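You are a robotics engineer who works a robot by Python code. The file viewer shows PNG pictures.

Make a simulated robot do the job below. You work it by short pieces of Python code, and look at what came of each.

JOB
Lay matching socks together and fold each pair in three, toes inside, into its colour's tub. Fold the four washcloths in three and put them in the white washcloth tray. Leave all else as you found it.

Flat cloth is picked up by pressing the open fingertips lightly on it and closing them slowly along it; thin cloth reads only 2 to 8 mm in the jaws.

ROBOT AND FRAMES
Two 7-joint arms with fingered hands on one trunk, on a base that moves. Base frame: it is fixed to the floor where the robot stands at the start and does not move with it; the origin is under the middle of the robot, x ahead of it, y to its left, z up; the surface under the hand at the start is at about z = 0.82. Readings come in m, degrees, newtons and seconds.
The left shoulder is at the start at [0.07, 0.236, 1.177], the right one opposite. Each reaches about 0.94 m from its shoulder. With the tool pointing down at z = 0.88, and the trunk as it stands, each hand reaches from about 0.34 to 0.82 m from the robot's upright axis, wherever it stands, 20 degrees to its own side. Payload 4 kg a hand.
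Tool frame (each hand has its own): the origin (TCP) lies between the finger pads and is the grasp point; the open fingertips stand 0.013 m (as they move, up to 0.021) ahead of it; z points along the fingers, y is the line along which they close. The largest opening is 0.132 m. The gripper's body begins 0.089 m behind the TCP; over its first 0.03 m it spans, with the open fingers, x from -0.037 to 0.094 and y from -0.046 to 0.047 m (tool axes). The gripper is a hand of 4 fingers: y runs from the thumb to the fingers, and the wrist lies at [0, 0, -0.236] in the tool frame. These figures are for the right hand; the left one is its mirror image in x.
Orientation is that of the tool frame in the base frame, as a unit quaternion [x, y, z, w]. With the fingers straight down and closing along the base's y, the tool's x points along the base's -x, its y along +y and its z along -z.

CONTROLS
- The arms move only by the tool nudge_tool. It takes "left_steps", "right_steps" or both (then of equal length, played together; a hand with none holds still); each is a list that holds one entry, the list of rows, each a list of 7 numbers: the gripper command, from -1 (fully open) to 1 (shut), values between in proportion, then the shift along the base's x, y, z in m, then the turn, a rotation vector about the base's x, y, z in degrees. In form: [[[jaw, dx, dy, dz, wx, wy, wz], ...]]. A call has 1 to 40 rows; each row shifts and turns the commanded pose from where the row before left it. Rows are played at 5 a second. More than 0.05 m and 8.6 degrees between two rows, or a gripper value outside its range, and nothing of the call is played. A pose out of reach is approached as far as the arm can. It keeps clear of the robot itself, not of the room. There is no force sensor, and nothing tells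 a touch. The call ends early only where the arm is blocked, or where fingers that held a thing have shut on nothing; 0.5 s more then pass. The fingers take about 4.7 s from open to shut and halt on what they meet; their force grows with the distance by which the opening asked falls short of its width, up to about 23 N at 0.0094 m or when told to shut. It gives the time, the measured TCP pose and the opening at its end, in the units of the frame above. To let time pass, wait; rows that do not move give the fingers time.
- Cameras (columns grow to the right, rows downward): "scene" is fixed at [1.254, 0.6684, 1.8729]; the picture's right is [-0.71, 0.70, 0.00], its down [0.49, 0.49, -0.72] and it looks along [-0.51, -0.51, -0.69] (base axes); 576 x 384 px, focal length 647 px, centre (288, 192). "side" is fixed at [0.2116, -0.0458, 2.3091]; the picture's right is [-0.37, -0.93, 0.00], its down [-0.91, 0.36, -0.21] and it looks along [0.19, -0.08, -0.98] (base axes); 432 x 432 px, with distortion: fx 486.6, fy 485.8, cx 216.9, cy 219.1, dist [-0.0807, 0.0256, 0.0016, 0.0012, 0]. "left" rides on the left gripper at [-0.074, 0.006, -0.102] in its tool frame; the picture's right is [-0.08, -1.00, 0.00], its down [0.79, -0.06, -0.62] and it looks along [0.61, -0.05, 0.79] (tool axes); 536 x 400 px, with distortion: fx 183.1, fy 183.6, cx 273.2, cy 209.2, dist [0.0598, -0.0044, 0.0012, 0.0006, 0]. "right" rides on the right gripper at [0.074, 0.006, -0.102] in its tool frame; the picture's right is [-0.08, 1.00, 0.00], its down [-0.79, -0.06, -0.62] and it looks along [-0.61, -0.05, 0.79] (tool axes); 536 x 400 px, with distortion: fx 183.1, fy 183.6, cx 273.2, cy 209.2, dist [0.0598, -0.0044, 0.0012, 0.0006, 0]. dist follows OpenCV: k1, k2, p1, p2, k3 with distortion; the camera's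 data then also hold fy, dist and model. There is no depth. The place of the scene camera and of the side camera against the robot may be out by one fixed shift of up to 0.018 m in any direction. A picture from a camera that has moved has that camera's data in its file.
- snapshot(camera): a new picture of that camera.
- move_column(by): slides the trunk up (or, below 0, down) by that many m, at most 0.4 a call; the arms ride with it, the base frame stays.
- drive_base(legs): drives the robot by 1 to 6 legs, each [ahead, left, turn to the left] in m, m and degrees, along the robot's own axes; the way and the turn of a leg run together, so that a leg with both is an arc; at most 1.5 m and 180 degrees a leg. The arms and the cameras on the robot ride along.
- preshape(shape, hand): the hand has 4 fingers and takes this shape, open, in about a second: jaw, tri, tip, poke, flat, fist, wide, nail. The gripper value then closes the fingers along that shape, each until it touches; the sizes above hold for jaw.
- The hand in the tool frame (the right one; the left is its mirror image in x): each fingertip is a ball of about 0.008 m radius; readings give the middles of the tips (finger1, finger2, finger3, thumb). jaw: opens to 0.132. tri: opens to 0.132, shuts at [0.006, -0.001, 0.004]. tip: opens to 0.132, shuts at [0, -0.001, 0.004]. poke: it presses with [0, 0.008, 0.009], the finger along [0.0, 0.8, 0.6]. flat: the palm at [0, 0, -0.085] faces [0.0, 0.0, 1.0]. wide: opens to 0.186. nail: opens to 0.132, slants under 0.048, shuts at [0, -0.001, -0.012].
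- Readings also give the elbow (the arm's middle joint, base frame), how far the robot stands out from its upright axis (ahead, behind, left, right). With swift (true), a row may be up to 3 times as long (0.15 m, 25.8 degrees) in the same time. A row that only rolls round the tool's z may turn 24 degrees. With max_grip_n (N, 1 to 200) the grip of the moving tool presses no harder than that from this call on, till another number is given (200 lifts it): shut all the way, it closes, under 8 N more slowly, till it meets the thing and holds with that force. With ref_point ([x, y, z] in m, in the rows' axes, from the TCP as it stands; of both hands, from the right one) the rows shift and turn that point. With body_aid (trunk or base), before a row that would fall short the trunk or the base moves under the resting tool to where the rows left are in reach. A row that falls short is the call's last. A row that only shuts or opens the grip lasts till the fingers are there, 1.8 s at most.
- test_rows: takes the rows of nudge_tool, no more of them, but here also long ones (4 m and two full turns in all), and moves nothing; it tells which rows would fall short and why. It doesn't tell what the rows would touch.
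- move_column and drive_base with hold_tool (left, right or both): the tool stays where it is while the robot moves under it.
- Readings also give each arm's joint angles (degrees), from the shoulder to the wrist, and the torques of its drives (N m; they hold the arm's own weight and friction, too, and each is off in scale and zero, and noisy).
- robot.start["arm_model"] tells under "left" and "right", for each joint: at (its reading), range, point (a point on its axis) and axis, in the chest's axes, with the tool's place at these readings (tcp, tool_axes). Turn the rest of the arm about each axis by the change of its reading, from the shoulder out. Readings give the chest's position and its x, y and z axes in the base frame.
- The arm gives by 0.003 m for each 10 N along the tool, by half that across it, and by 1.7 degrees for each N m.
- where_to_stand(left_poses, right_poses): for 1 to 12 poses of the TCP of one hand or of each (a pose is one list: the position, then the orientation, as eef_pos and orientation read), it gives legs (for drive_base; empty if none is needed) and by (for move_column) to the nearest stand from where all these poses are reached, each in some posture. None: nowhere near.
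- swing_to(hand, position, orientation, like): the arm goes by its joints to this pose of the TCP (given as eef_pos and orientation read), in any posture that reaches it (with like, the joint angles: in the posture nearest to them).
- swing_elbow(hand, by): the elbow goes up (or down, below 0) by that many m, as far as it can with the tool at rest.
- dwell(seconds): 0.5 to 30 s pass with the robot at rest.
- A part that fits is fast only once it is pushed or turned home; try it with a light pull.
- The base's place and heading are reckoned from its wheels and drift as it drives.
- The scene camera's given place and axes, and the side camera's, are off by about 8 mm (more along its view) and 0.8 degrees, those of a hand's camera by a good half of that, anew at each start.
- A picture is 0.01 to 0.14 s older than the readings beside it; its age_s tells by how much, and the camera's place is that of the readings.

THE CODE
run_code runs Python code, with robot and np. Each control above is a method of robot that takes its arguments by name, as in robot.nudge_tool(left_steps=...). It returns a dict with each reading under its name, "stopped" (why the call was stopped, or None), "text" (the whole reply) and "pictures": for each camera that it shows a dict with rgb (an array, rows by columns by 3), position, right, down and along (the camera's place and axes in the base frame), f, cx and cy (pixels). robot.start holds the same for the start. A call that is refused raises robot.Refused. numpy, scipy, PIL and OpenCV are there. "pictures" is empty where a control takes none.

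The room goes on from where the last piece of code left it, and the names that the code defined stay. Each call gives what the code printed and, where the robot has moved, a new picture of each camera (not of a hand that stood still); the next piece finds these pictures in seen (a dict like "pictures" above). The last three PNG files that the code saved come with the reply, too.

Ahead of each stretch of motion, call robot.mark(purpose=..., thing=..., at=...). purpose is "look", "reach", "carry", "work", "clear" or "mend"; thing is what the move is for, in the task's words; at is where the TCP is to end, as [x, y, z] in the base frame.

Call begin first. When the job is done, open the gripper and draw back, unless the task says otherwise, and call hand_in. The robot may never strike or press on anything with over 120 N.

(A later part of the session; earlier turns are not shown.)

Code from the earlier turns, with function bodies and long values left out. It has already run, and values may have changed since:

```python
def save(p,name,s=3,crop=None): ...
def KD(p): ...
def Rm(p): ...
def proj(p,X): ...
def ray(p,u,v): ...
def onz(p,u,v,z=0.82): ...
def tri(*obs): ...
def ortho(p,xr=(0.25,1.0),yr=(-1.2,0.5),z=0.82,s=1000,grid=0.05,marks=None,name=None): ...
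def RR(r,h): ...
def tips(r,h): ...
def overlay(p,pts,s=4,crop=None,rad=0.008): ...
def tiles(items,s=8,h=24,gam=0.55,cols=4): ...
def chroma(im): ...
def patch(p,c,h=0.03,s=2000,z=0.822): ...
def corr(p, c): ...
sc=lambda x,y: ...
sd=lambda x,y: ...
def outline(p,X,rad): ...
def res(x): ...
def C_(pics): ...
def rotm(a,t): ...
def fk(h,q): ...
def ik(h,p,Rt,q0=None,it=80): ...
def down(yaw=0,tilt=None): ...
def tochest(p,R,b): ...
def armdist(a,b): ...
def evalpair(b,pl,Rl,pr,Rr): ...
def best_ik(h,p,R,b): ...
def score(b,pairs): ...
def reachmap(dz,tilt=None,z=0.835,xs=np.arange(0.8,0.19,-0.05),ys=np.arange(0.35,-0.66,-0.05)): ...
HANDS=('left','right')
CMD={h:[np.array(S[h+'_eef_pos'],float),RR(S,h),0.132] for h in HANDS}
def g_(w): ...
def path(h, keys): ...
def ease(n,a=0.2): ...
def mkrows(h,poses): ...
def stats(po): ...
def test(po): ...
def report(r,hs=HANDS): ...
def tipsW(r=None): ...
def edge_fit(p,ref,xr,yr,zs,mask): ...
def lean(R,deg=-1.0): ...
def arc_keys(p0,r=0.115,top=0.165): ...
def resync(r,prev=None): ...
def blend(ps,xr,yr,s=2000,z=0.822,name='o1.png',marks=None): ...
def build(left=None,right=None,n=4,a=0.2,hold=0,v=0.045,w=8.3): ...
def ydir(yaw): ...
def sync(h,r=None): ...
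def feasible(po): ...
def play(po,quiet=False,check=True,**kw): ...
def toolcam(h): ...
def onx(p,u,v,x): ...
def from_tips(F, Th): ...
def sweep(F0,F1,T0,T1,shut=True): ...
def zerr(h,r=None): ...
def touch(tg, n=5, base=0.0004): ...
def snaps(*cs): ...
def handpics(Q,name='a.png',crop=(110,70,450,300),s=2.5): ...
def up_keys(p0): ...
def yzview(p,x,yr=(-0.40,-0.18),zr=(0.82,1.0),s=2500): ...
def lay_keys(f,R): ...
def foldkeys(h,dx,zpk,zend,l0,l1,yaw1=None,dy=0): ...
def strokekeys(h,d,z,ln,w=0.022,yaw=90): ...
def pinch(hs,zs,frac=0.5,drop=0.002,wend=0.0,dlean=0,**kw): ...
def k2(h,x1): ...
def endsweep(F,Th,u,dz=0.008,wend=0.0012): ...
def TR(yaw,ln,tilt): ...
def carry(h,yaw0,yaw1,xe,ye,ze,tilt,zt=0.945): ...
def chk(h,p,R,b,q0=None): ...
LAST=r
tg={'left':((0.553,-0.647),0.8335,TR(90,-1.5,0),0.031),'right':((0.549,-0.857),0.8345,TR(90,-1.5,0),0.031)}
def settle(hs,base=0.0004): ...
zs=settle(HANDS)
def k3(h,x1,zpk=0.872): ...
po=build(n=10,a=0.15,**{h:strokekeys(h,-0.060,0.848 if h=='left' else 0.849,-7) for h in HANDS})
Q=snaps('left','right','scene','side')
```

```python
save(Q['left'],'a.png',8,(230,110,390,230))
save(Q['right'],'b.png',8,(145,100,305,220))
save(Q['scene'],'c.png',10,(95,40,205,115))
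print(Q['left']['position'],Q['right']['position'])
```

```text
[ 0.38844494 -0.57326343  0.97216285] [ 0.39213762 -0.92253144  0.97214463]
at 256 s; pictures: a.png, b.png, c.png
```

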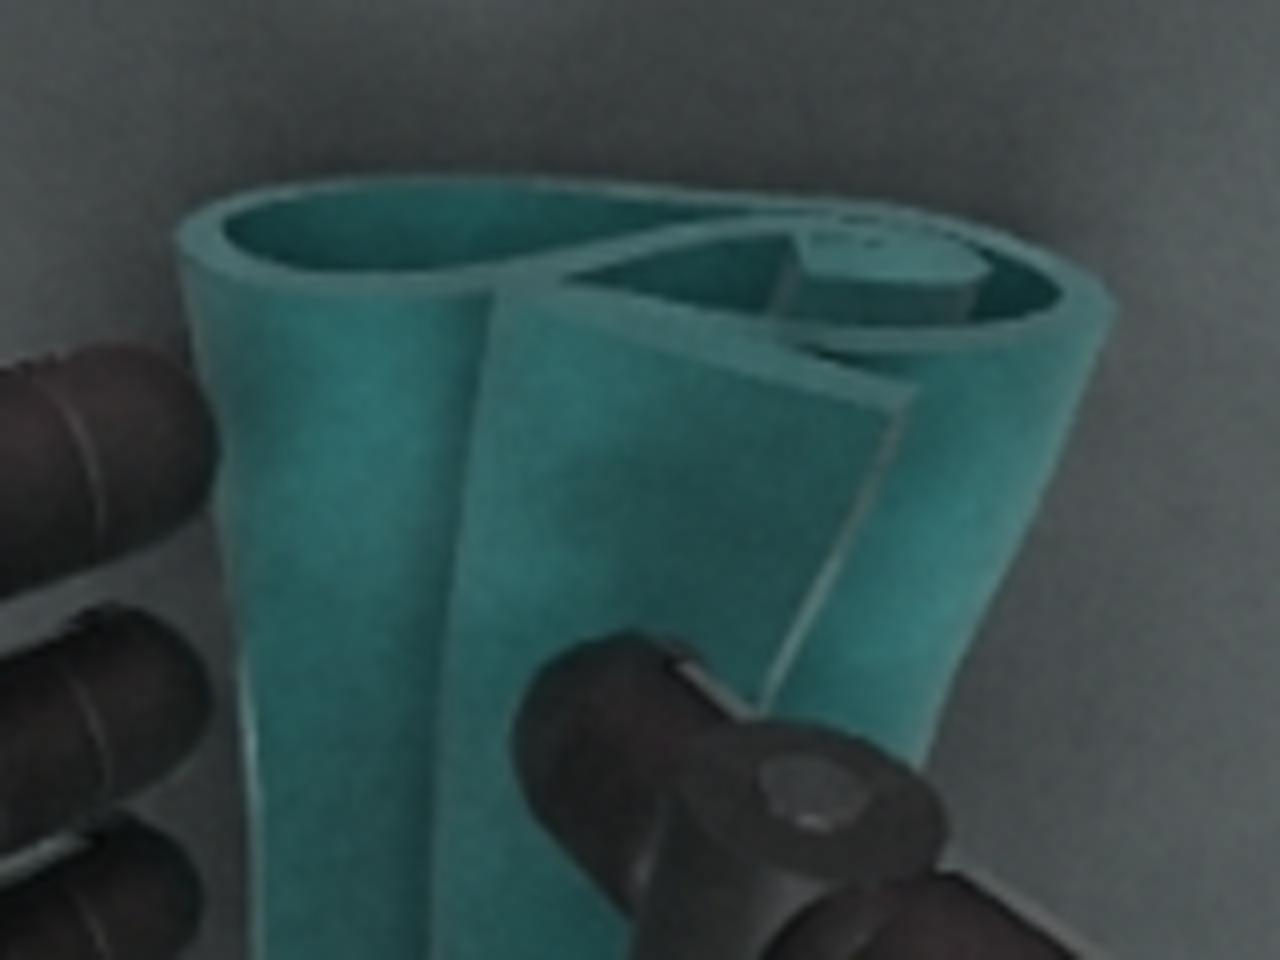

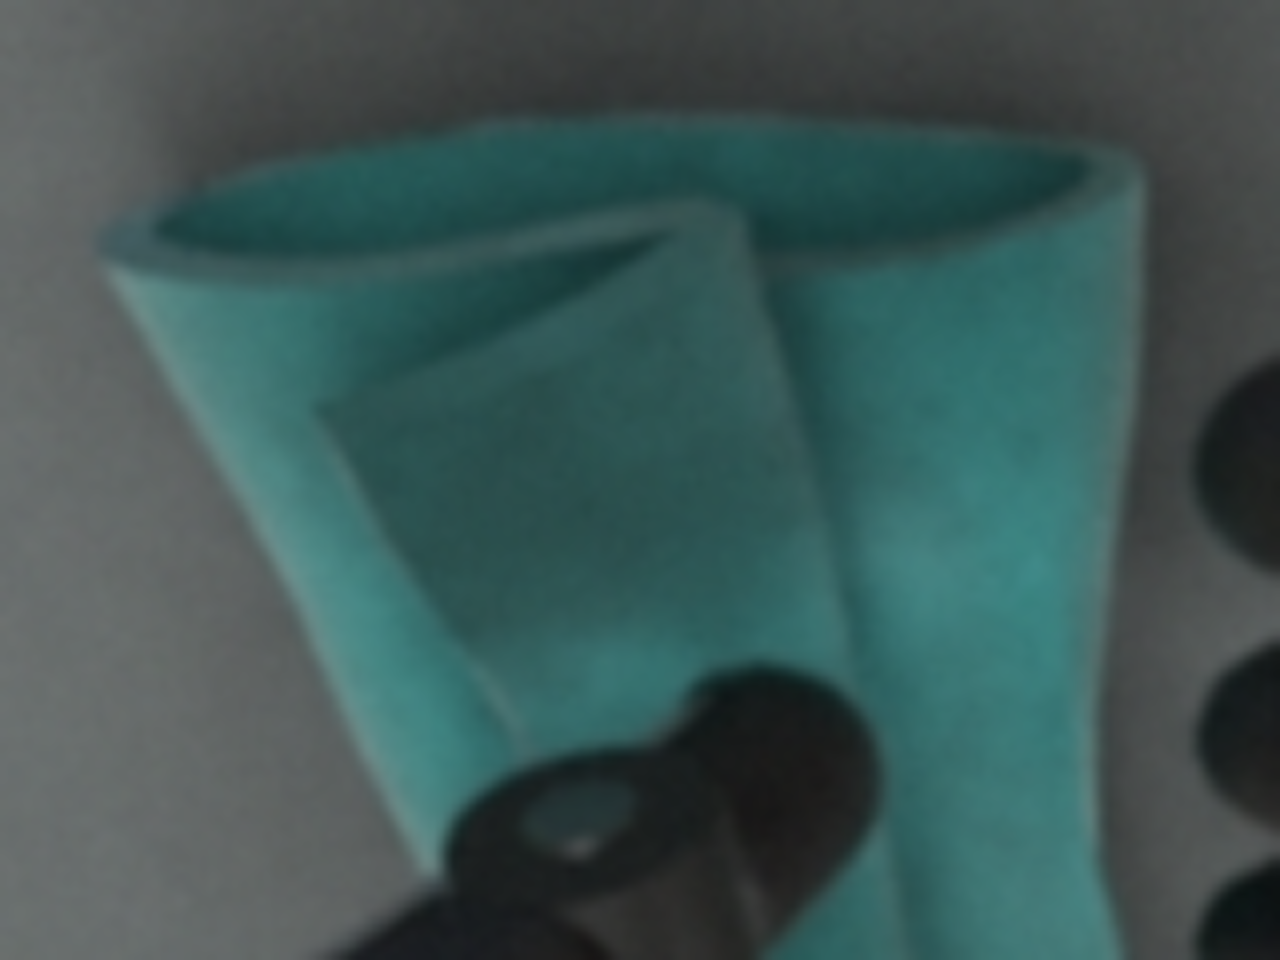

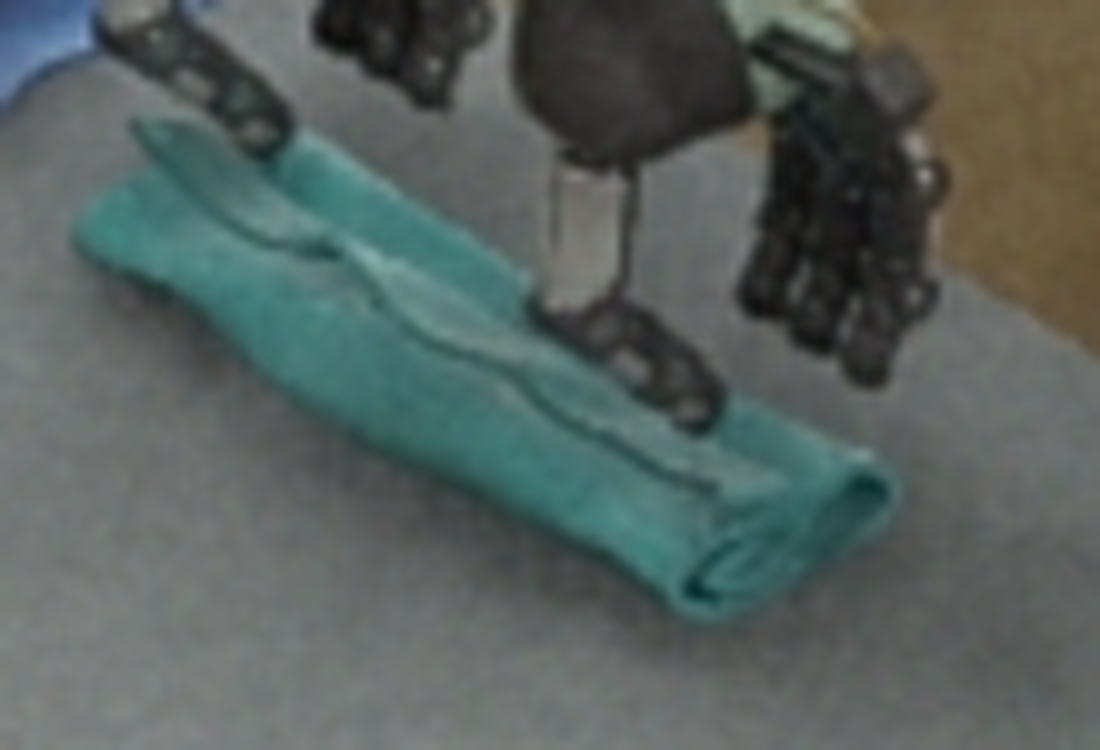

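```python
print('L corner',tri((Q['left'],343.6,159.0),(Q['scene'],166.3,88.5)))
print('R corner',tri((Q['right'],184.3,150.2),(Q['scene'],107.8,51.8)))
print('L farfold',tri((Q['left'],230+1110/8-.5,110+305/8-.5),(Q['scene'],95+67.5-.5,40+60-.5)))
print('L nearfold',tri((Q['left'],230+180/8-.5,110+235/8-.5),(Q['scene'],95+89.7-.5,40+48.5-.5)))
print('R farfold',tri((Q['right'],145+102/8-.5,100+245/8-.5),(Q['scene'],95+7.5-.5,40+24-.5)))
# cross-section in the left end plane
def ony(p,u,v,y):
    d=ray(p,u,v);o=np.array(p['position']);return o+d*(y-o[1])/d[1]
for nm,(u,v) in {'bottom':(480,180),'nearloop top':(370,295),'crease':(505,285),'flap top':(930,355),'corner':(912,395),'far':(1112,305)}.items():
    print(nm,np.round(ony(Q['left'],230+u/8-.5,110+v/8-.5,-0.612),4))
save(Q['left'],'a.png',8,(240,260,380,350))
save(Q['right'],'b.png',8,(200,250,340,340))
```

```text
L corner (array([ 0.4303096 , -0.62426686,  0.85123983]), [0.007051407157168984, 0.0070514071571689116])
R corner (array([ 0.44063563, -0.8907237 ,  0.8599004 ]), [0.007975978129524754, 0.007975978129524608])
L farfold (array([ 0.4518875 , -0.62191632,  0.82682747]), [0.006000108380761061, 0.0060001083807608305])
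L nearfold (array([ 0.36718753, -0.62495181,  0.82694288]), [0.009360031204572024, 0.009360031204571835])
R farfold (array([ 0.46491316, -0.89559908,  0.82737004]), [0.0079016112112446, 0.007901611211244598])
bottom [ 0.3879 -0.612   0.825 ]
nearloop top [ 0.3808 -0.612   0.8594]
crease [ 0.391  -0.612   0.8537]
flap top [ 0.4231 -0.612   0.8593]
corner [ 0.4202 -0.612   0.8678]
far [ 0.441  -0.612   0.8432]
at 256 s; pictures: a.png, b.png
```

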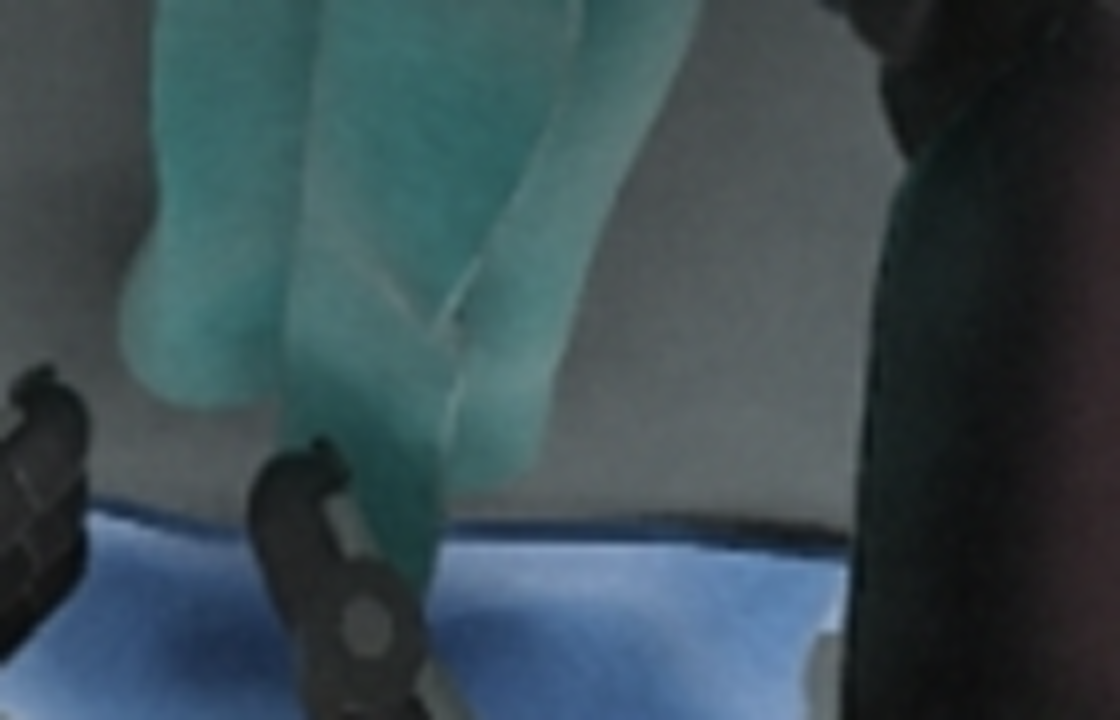

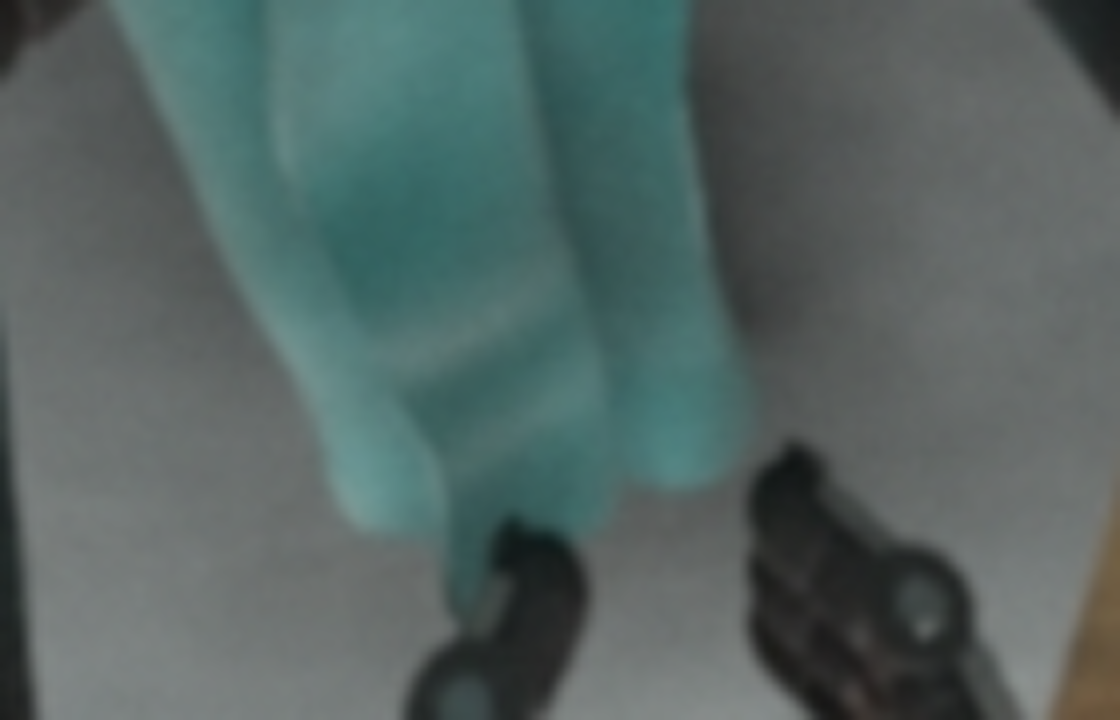

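```python
for nm,(u,v) in {'L corner':(462,625),'L far loop top':(390,535),'L near loop top':(680,492),'L crease top':(590,535)}.items():
    print(nm,np.round(ony(Q['right'],200+u/8-.5,250+v/8-.5,-0.618),4))
print(tri((Q['left'],343.6,159.0),(Q['right'],200+462/8-.5,250+625/8-.5)))
for nm,(u,v) in {'R corner':(425,600),'R far loop top':(490,492),'R near loop top':(200,408),'R crease top':(290,445)}.items():
    print(nm,np.round(ony(Q['left'],240+u/8-.5,260+v/8-.5,-0.888),4))
print(tri((Q['right'],184.3,150.2),(Q['left'],240+425/8-.5,260+600/8-.5)))
print(tipsW())
blend([Q['left'],Q['right']],(0.33,0.50),(-0.93,-0.58),2600,0.846,'o1.png',tipsW())
```

```text
L corner [ 0.4245 -0.618   0.8561]
L far loop top [ 0.4377 -0.618   0.8389]
L near loop top [ 0.381  -0.618   0.8399]
L crease top [ 0.3993 -0.618   0.8448]
(array([ 0.42435922, -0.61666038,  0.85546805]), [0.0002750454522726608, 0.0002750454522724819])
R corner [ 0.4297 -0.888   0.8601]
R far loop top [ 0.4422 -0.888   0.8404]
R near loop top [ 0.3836 -0.888   0.8336]
R crease top [ 0.4023 -0.888   0.8378]
(array([ 0.43130313, -0.88740657,  0.86087844]), [0.0017407609208637956, 0.0017407609208635667])
[[ 0.36401655 -0.62320569  0.87026905]
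 [ 0.36345874 -0.64520519  0.87066991]
 [ 0.36387316 -0.6688062   0.86994829]
 [ 0.40465249 -0.64590644  0.86730492]
 [ 0.36417408 -0.87927744  0.87142215]
 [ 0.3623364  -0.85636528  0.87101469]
 [ 0.36436622 -0.83298043  0.87255378]
 [ 0.40750918 -0.85552257  0.86881924]]
at 256 s; pictures: o1.png
```

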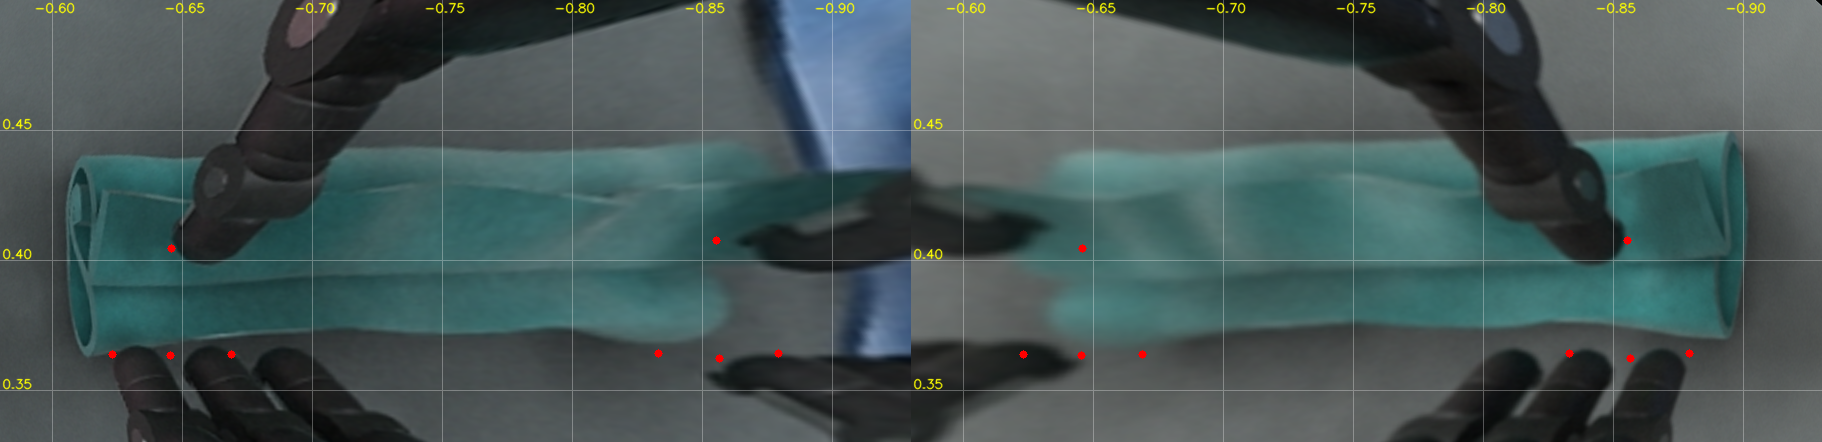

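```python
robot.mark(purpose='mend',thing='teal washcloth, turned-back margin',at=[0.385,-0.63,0.853])
G={'left':dict(y=-0.629,F=(0.376,0.842),T=(0.442,0.847)),'right':dict(y=-0.876,F=(0.385,0.843),T=(0.449,0.850))}
ks={}
for h,g in G.items():
    F=np.array([g['F'][0],g['y'],g['F'][1]]);T=np.array([g['T'][0],g['y'],g['T'][1]])
    p,R,w=from_tips(F,T); print(h,p,w)
    ks[h]=[(0.55,p+[-0.002,0,0.033],R,w),(1,p,R,w)]
r=play(build(n=7,a=0.2,**ks))
Q=snaps('left','right')
handpics(Q,'a.png')
```

```text
left [ 0.40805473 -0.629       0.84860794] 0.04868912297349165
right [ 0.41592161 -0.876       0.85057497] 0.046881674411279495
left [0.4077, -0.6278, 0.8489] err mm [-0.4  1.2  0.3] deg [-0.2 -0.1 -0.2] w 0.0487
   tips [[-0.0228, 0.0321, 0.005], [0.0005, 0.0317, 0.0057], [0.0226, 0.0316, 0.0056], [0.0, -0.0338, 0.0032]] 
   q [86.6, 23.9, -122.0, 124.7, -63.4, -24.0, 7.0] tau [16.65, 0.99, 6.82, 3.09, 0.19, 0.0, -0.09]
right [0.4159, -0.875, 0.8513] err mm [-0.   1.   0.7] deg [ 0.1 -0.1 -0.1] w 0.0467
   tips [[0.0224, 0.0316, 0.0042], [-0.0001, 0.0324, 0.0056], [-0.0231, 0.0322, 0.0045], [-0.0001, -0.0336, 0.0027]] 
   q [86.1, 30.7, -121.5, 126.6, -63.9, -27.0, 1.4] tau [13.82, -0.61, 6.49, 3.02, 0.18, -0.27, -0.22]
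t 257.4 base [0.068, -0.7347, -0.2] chest [0.0714, -0.7336, 1.3242] stopped None
at 258 s; pictures: scene, right, left, side, a.png
```

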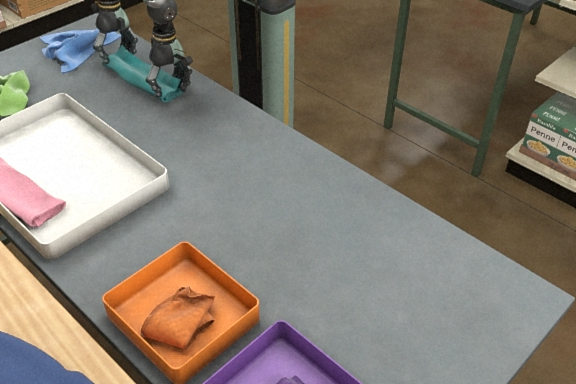

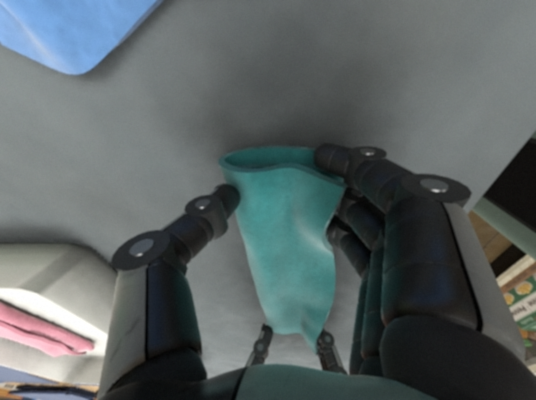

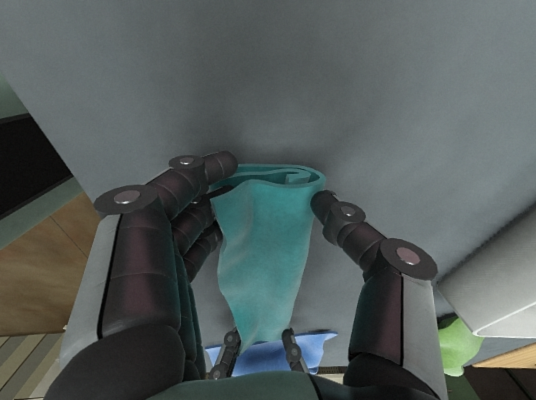

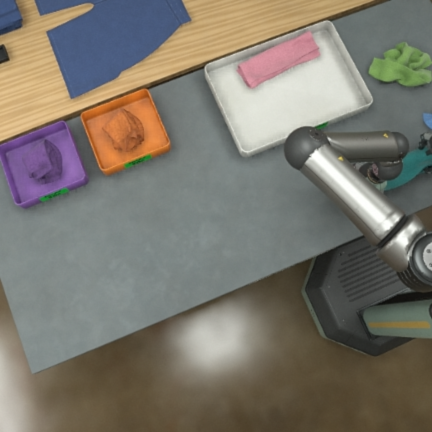

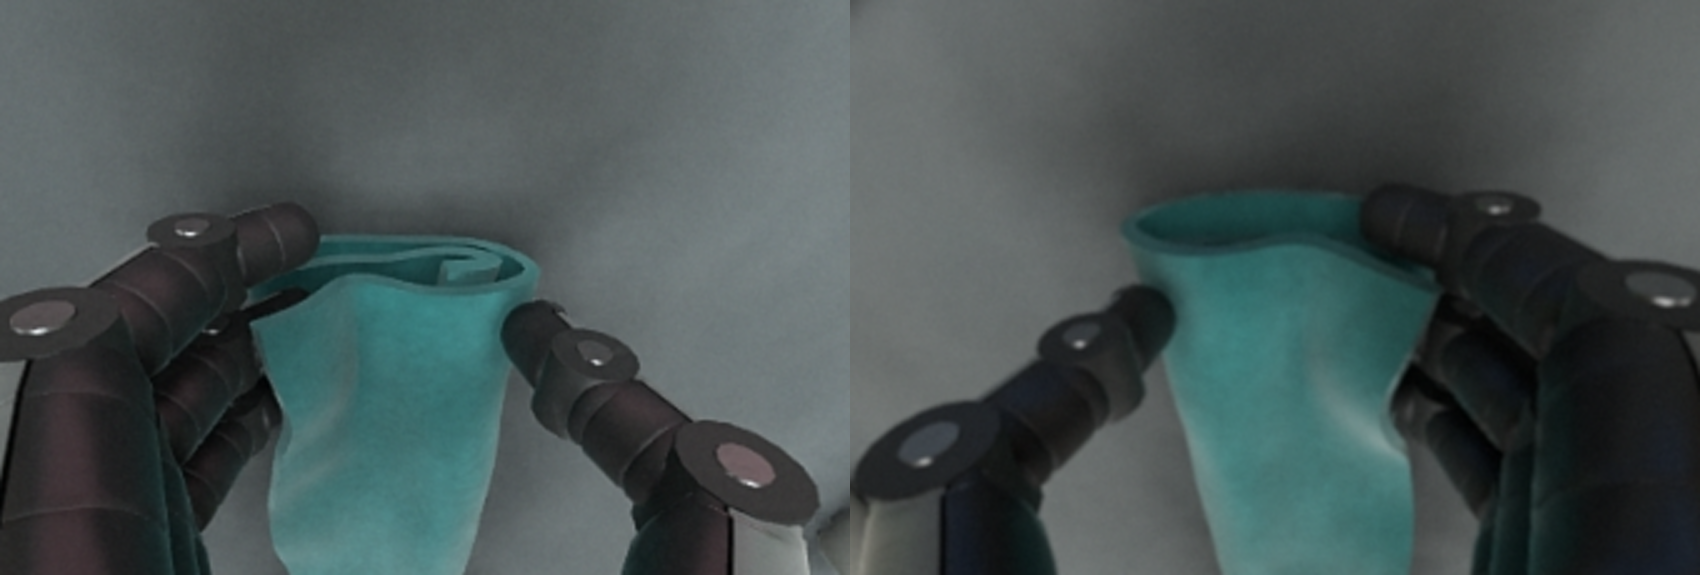

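```python
robot.mark(purpose='reach',thing='teal washcloth, strip ends',at=[0.40,-0.63,0.875])
ks={}
for h,g in G.items():
    F=np.array([g['F'][0]-0.034,g['y'],g['F'][1]+0.003]);T=np.array([g['T'][0]-0.018,g['y'],g['T'][1]+0.016])
    p,R,w=from_tips(F,T); sg=1 if h=='left' else -1
    ks[h]=[(0.33,p,R,w),(0.55,p+[-0.003,0,0.028],TR(90-sg*10,10,0),w-0.006),(1,[0.398,g['y']+sg*0.002,0.880],TR(90-sg*80,8,0),0.036)]
po=build(n=14,a=0.15,w=12,**ks)
po=build(n=14,a=0.15,**ks)
r=play(po)
Q=snaps('left','right','scene')
handpics(Q,'a.png',(60,60,480,330),2.2)
blend([Q['left'],Q['right']],(0.28,0.55),(-0.98,-0.54),2000,0.832,'o1.png',tipsW())
```

```text
left [0.3985, -0.6263, 0.8803] err mm [0.5 0.7 0.3] deg [ 0.2  0.1 -0.1] w 0.0373
   tips [[-0.0237, 0.0255, 0.0044], [0.0001, 0.0271, 0.0053], [0.0228, 0.027, 0.0049], [0.0002, -0.027, 0.0028]] 
   q [92.8, 31.8, -124.9, 131.4, -54.0, -21.2, -78.6] tau [15.91, 0.3, 6.56, 2.45, 0.33, -0.1, 0.0]
right [0.3981, -0.8769, 0.8801] err mm [0.1 1.1 0.1] deg [ 0.3  0.  -0.4] w 0.0377
   tips [[0.0227, 0.0253, 0.0053], [0.0001, 0.0257, 0.0047], [-0.0225, 0.0258, 0.0047], [-0.0006, -0.027, 0.0029]] 
   q [91.7, 40.0, -124.2, 132.7, -54.7, -21.6, -86.0] tau [13.36, -0.48, 6.76, 3.52, 0.29, -0.29, -0.13]
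t 262.9 base [0.068, -0.7347, -0.2] chest [0.0717, -0.7338, 1.3251] stopped None
at 263 s; pictures: scene, right, left, side, a.png, o1.png
```

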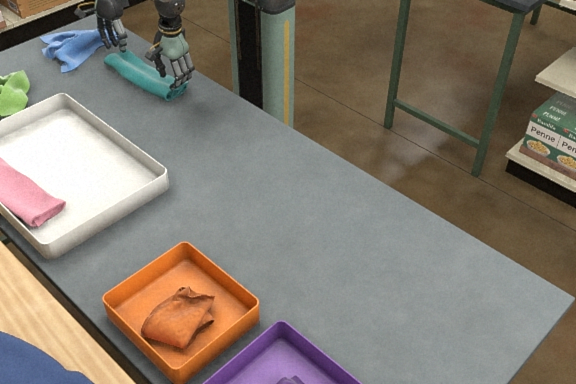

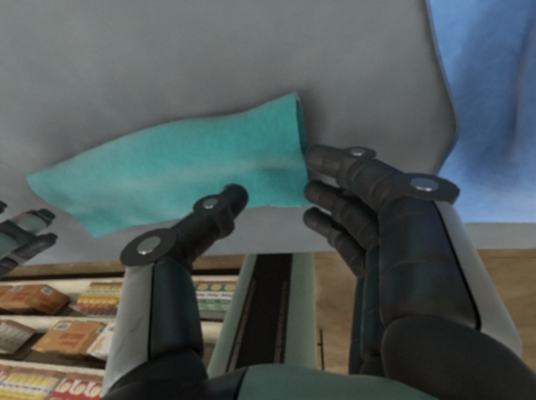

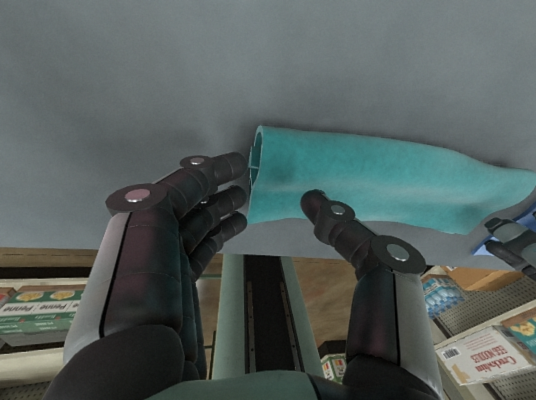

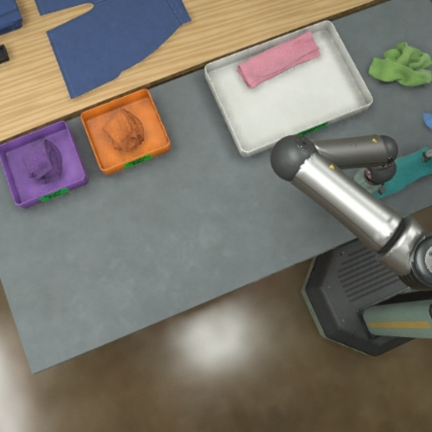

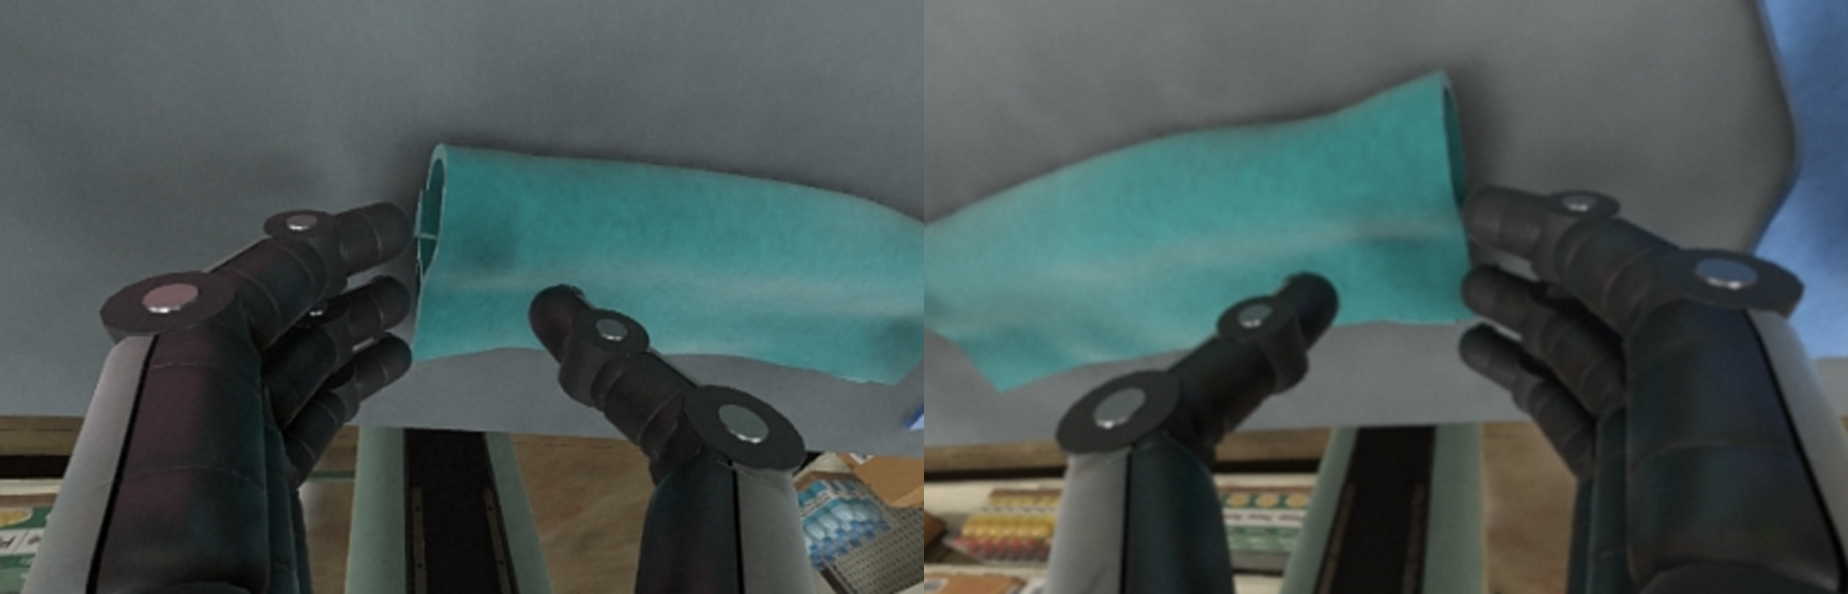

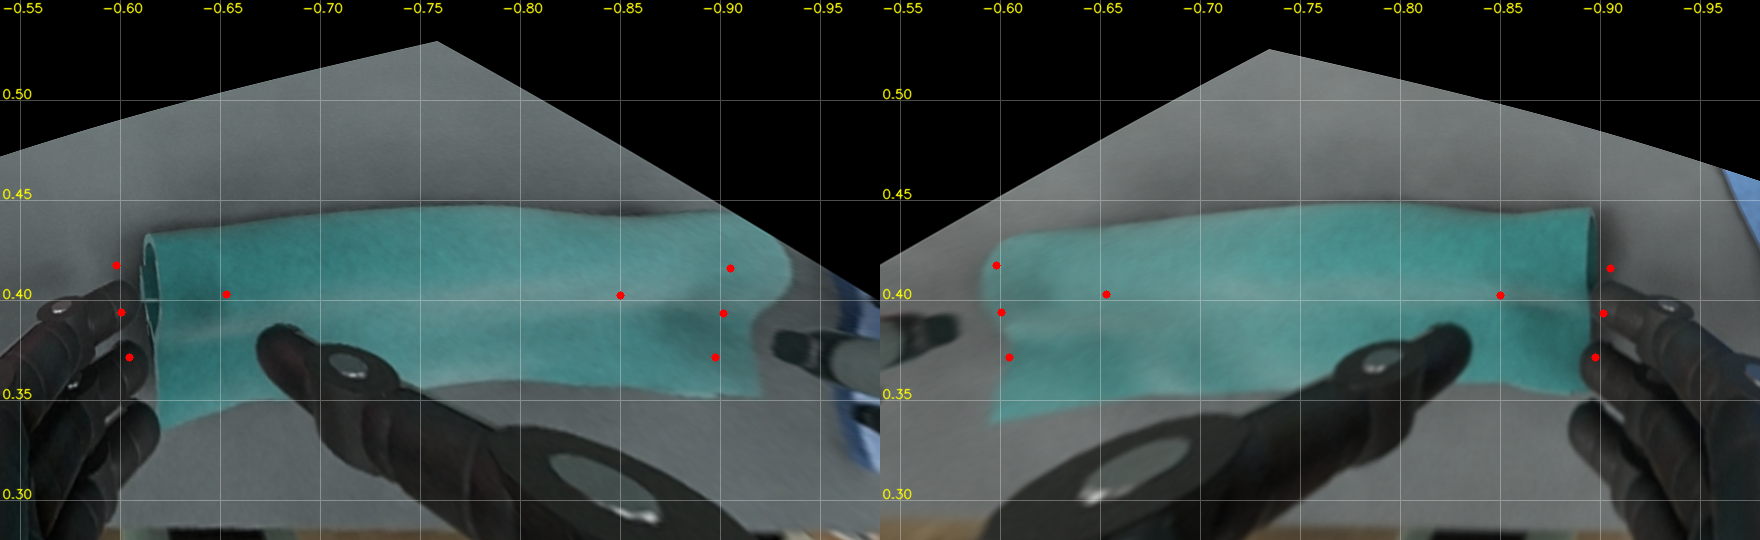

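```python
robot.mark(purpose='reach',thing='teal washcloth, strip ends',at=[0.395,-0.626,0.835])
E={'left':(np.array([0.3945,-0.601,0.8255]),np.array([0.396,-0.651,0.837]),np.array([-0.03,1.0])),
   'right':(np.array([0.402,-0.910,0.8275]),np.array([0.402,-0.860,0.839]),np.array([0,-1.0]))}
ks={}
for h,(F,T,u) in E.items():
    p,R,w=from_tips(F,T); ks[h]=[(0.5,p+[0,0,0.018],R,w),(1,p,R,w)]
r=play(build(n=5,a=0.2,**ks))
robot.mark(purpose='work',thing='teal washcloth, clamp the ends',at=[0.396,-0.642,0.836])
r=play(build(n=9,a=0,hold=2,**{h:endsweep(*E[h]) for h in HANDS}))
Q=snaps('left','right','scene')
handpics(Q,'a.png')
```

```text
left [0.3956, -0.6227, 0.8366] err mm [0.4 1.8 1.4] deg [-0.1  0.  -0.1] w 0.0343
   tips [[-0.0233, 0.0243, 0.0046], [0.0001, 0.0238, 0.0054], [0.0231, 0.0248, 0.0046], [0.0005, -0.0278, 0.0039]] 
   q [84.9, 36.4, -125.5, 126.4, -47.4, -24.2, -98.8] tau [14.48, -0.12, 5.99, 2.26, 0.71, -0.02, -0.08]
right [0.4013, -0.8855, 0.8383] err mm [-0.7  1.   1.1] deg [ 0.1  0.1 -0.1] w 0.0353
   tips [[0.0231, 0.0255, 0.0045], [-0.0001, 0.0253, 0.0055], [-0.0227, 0.0239, 0.0047], [-0.0006, -0.027, 0.0029]] 
   q [84.0, 44.8, -123.6, 126.3, -48.7, -21.8, -108.8] tau [12.36, -0.2, 6.09, 3.58, 0.46, -0.01, -0.13]
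t 264.4 base [0.068, -0.7347, -0.2] chest [0.0706, -0.7335, 1.3245] stopped None
left [0.3959, -0.638, 0.8347] err mm [0.2 1.7 2.3] deg [-0.2  0.1 -0.3] w 0.0113
   tips [[-0.0223, 0.0122, 0.004], [0.0001, 0.0131, 0.0048], [0.0232, 0.0099, 0.0037], [0.0003, -0.0099, 0.0009]] 
   q [81.4, 44.1, -125.3, 125.9, -36.0, -21.9, -112.0] tau [13.33, 1.36, 5.43, 3.34, 0.69, 0.09, -0.11]
right [0.4014, -0.8701, 0.8367] err mm [-0.6  1.2  2.3] deg [0.2 0.1 0. ] w 0.0075
   tips [[0.0226, 0.0056, 0.0014], [-0.0006, 0.0145, 0.005], [-0.0232, 0.0051, 0.0022], [0.0003, -0.0052, -0.0011]] 
   q [80.5, 51.7, -123.0, 125.4, -38.1, -17.8, -120.6] tau [10.62, 0.4, 5.85, 3.28, 0.64, -0.07, -0.17]
t 267.1 base [0.068, -0.7347, -0.2] chest [0.0705, -0.7335, 1.3244] stopped None
at 267 s; pictures: scene, right, left, side, a.png
```

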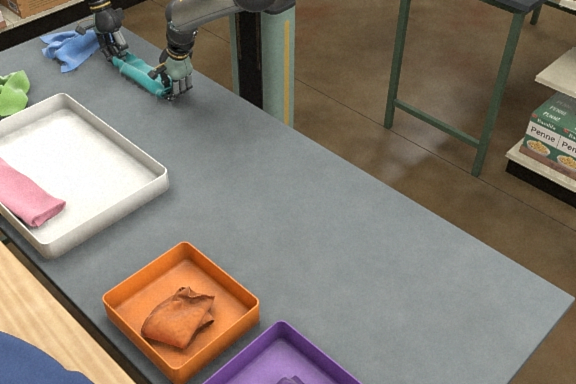

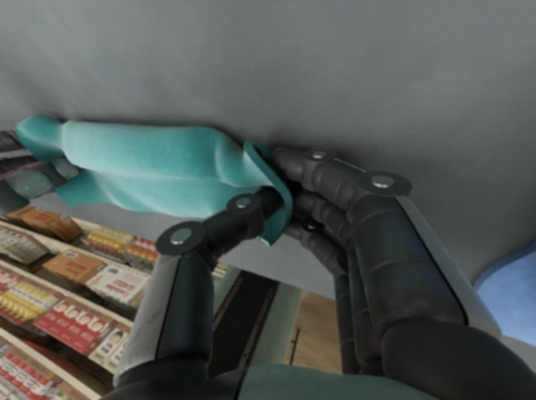

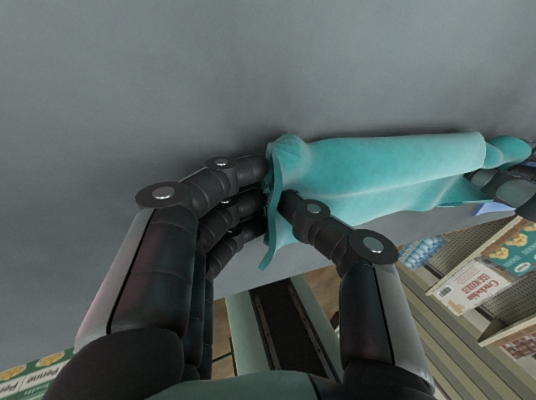

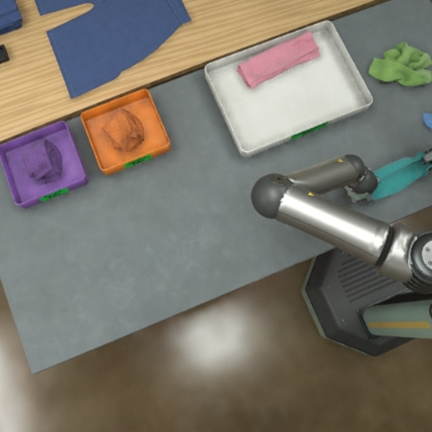

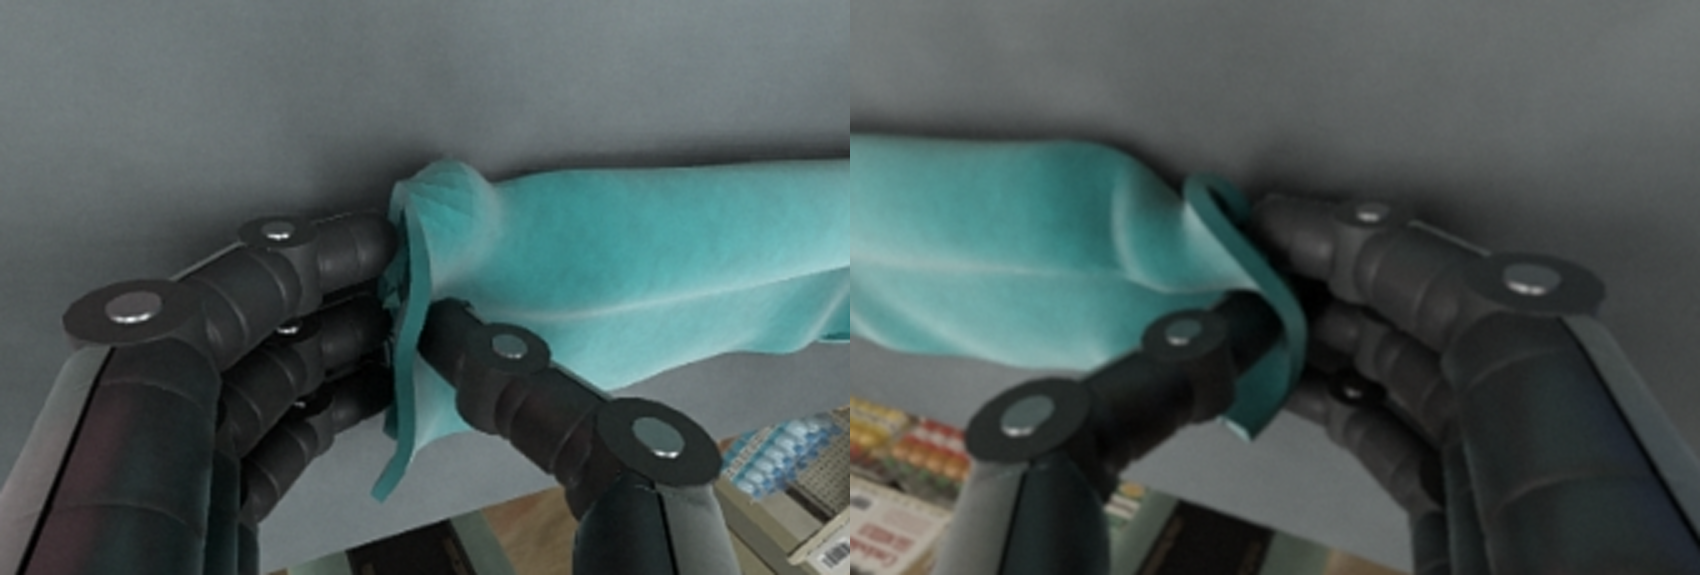

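```python
robot.mark(purpose='carry',thing='teal washcloth to the white tray',at=[0.80,-0.48,0.85])
yl=np.degrees(np.arctan2(0.03,1))
ks={'left':[(1,CMD['left'][0]+[0.02,0.004,0.062],TR(1,15,0),None)],'right':[(1,CMD['right'][0]+[0.016,0.004,0.061],TR(181,15,0),None)]}
r=play(build(n=5,a=0.25,**ks))
Q=snaps('left','right','scene')
handpics(Q,'a.png',(60,60,480,330),2.2); save(Q['scene'],'b.png',8,(80,0,220,120))
```

```text
left [0.4162, -0.6348, 0.8941] err mm [ 0.5  0.9 -0.3] deg [-0.2  0.2 -0.2] w 0.0063
   tips [[-0.0233, 0.0077, 0.0039], [0.0001, 0.0131, 0.0048], [0.0222, 0.0068, 0.0027], [-0.0001, -0.0085, 0.0012]] 
   q [91.9, 40.3, -121.8, 130.3, -49.0, -16.5, -98.0] tau [14.94, -0.16, 7.16, 2.41, 0.65, 0.07, -0.09]
right [0.4179, -0.8663, 0.8959] err mm [-0.1  1.   0.5] deg [ 0.4  0.1 -0.2] w 0.0015
   tips [[0.0229, -0.0014, 0.0012], [0.0005, 0.0129, 0.006], [-0.0239, 0.0018, 0.0021], [-0.0004, -0.0038, -0.0002]] 
   q [89.8, 47.5, -118.6, 130.4, -51.8, -14.6, -106.4] tau [12.84, -0.75, 7.12, 2.7, 0.69, -0.24, -0.12]
t 268.7 base [0.068, -0.7347, -0.2] chest [0.0715, -0.7337, 1.3251] stopped None
at 269 s; pictures: scene, right, left, side, a.png, b.png
```

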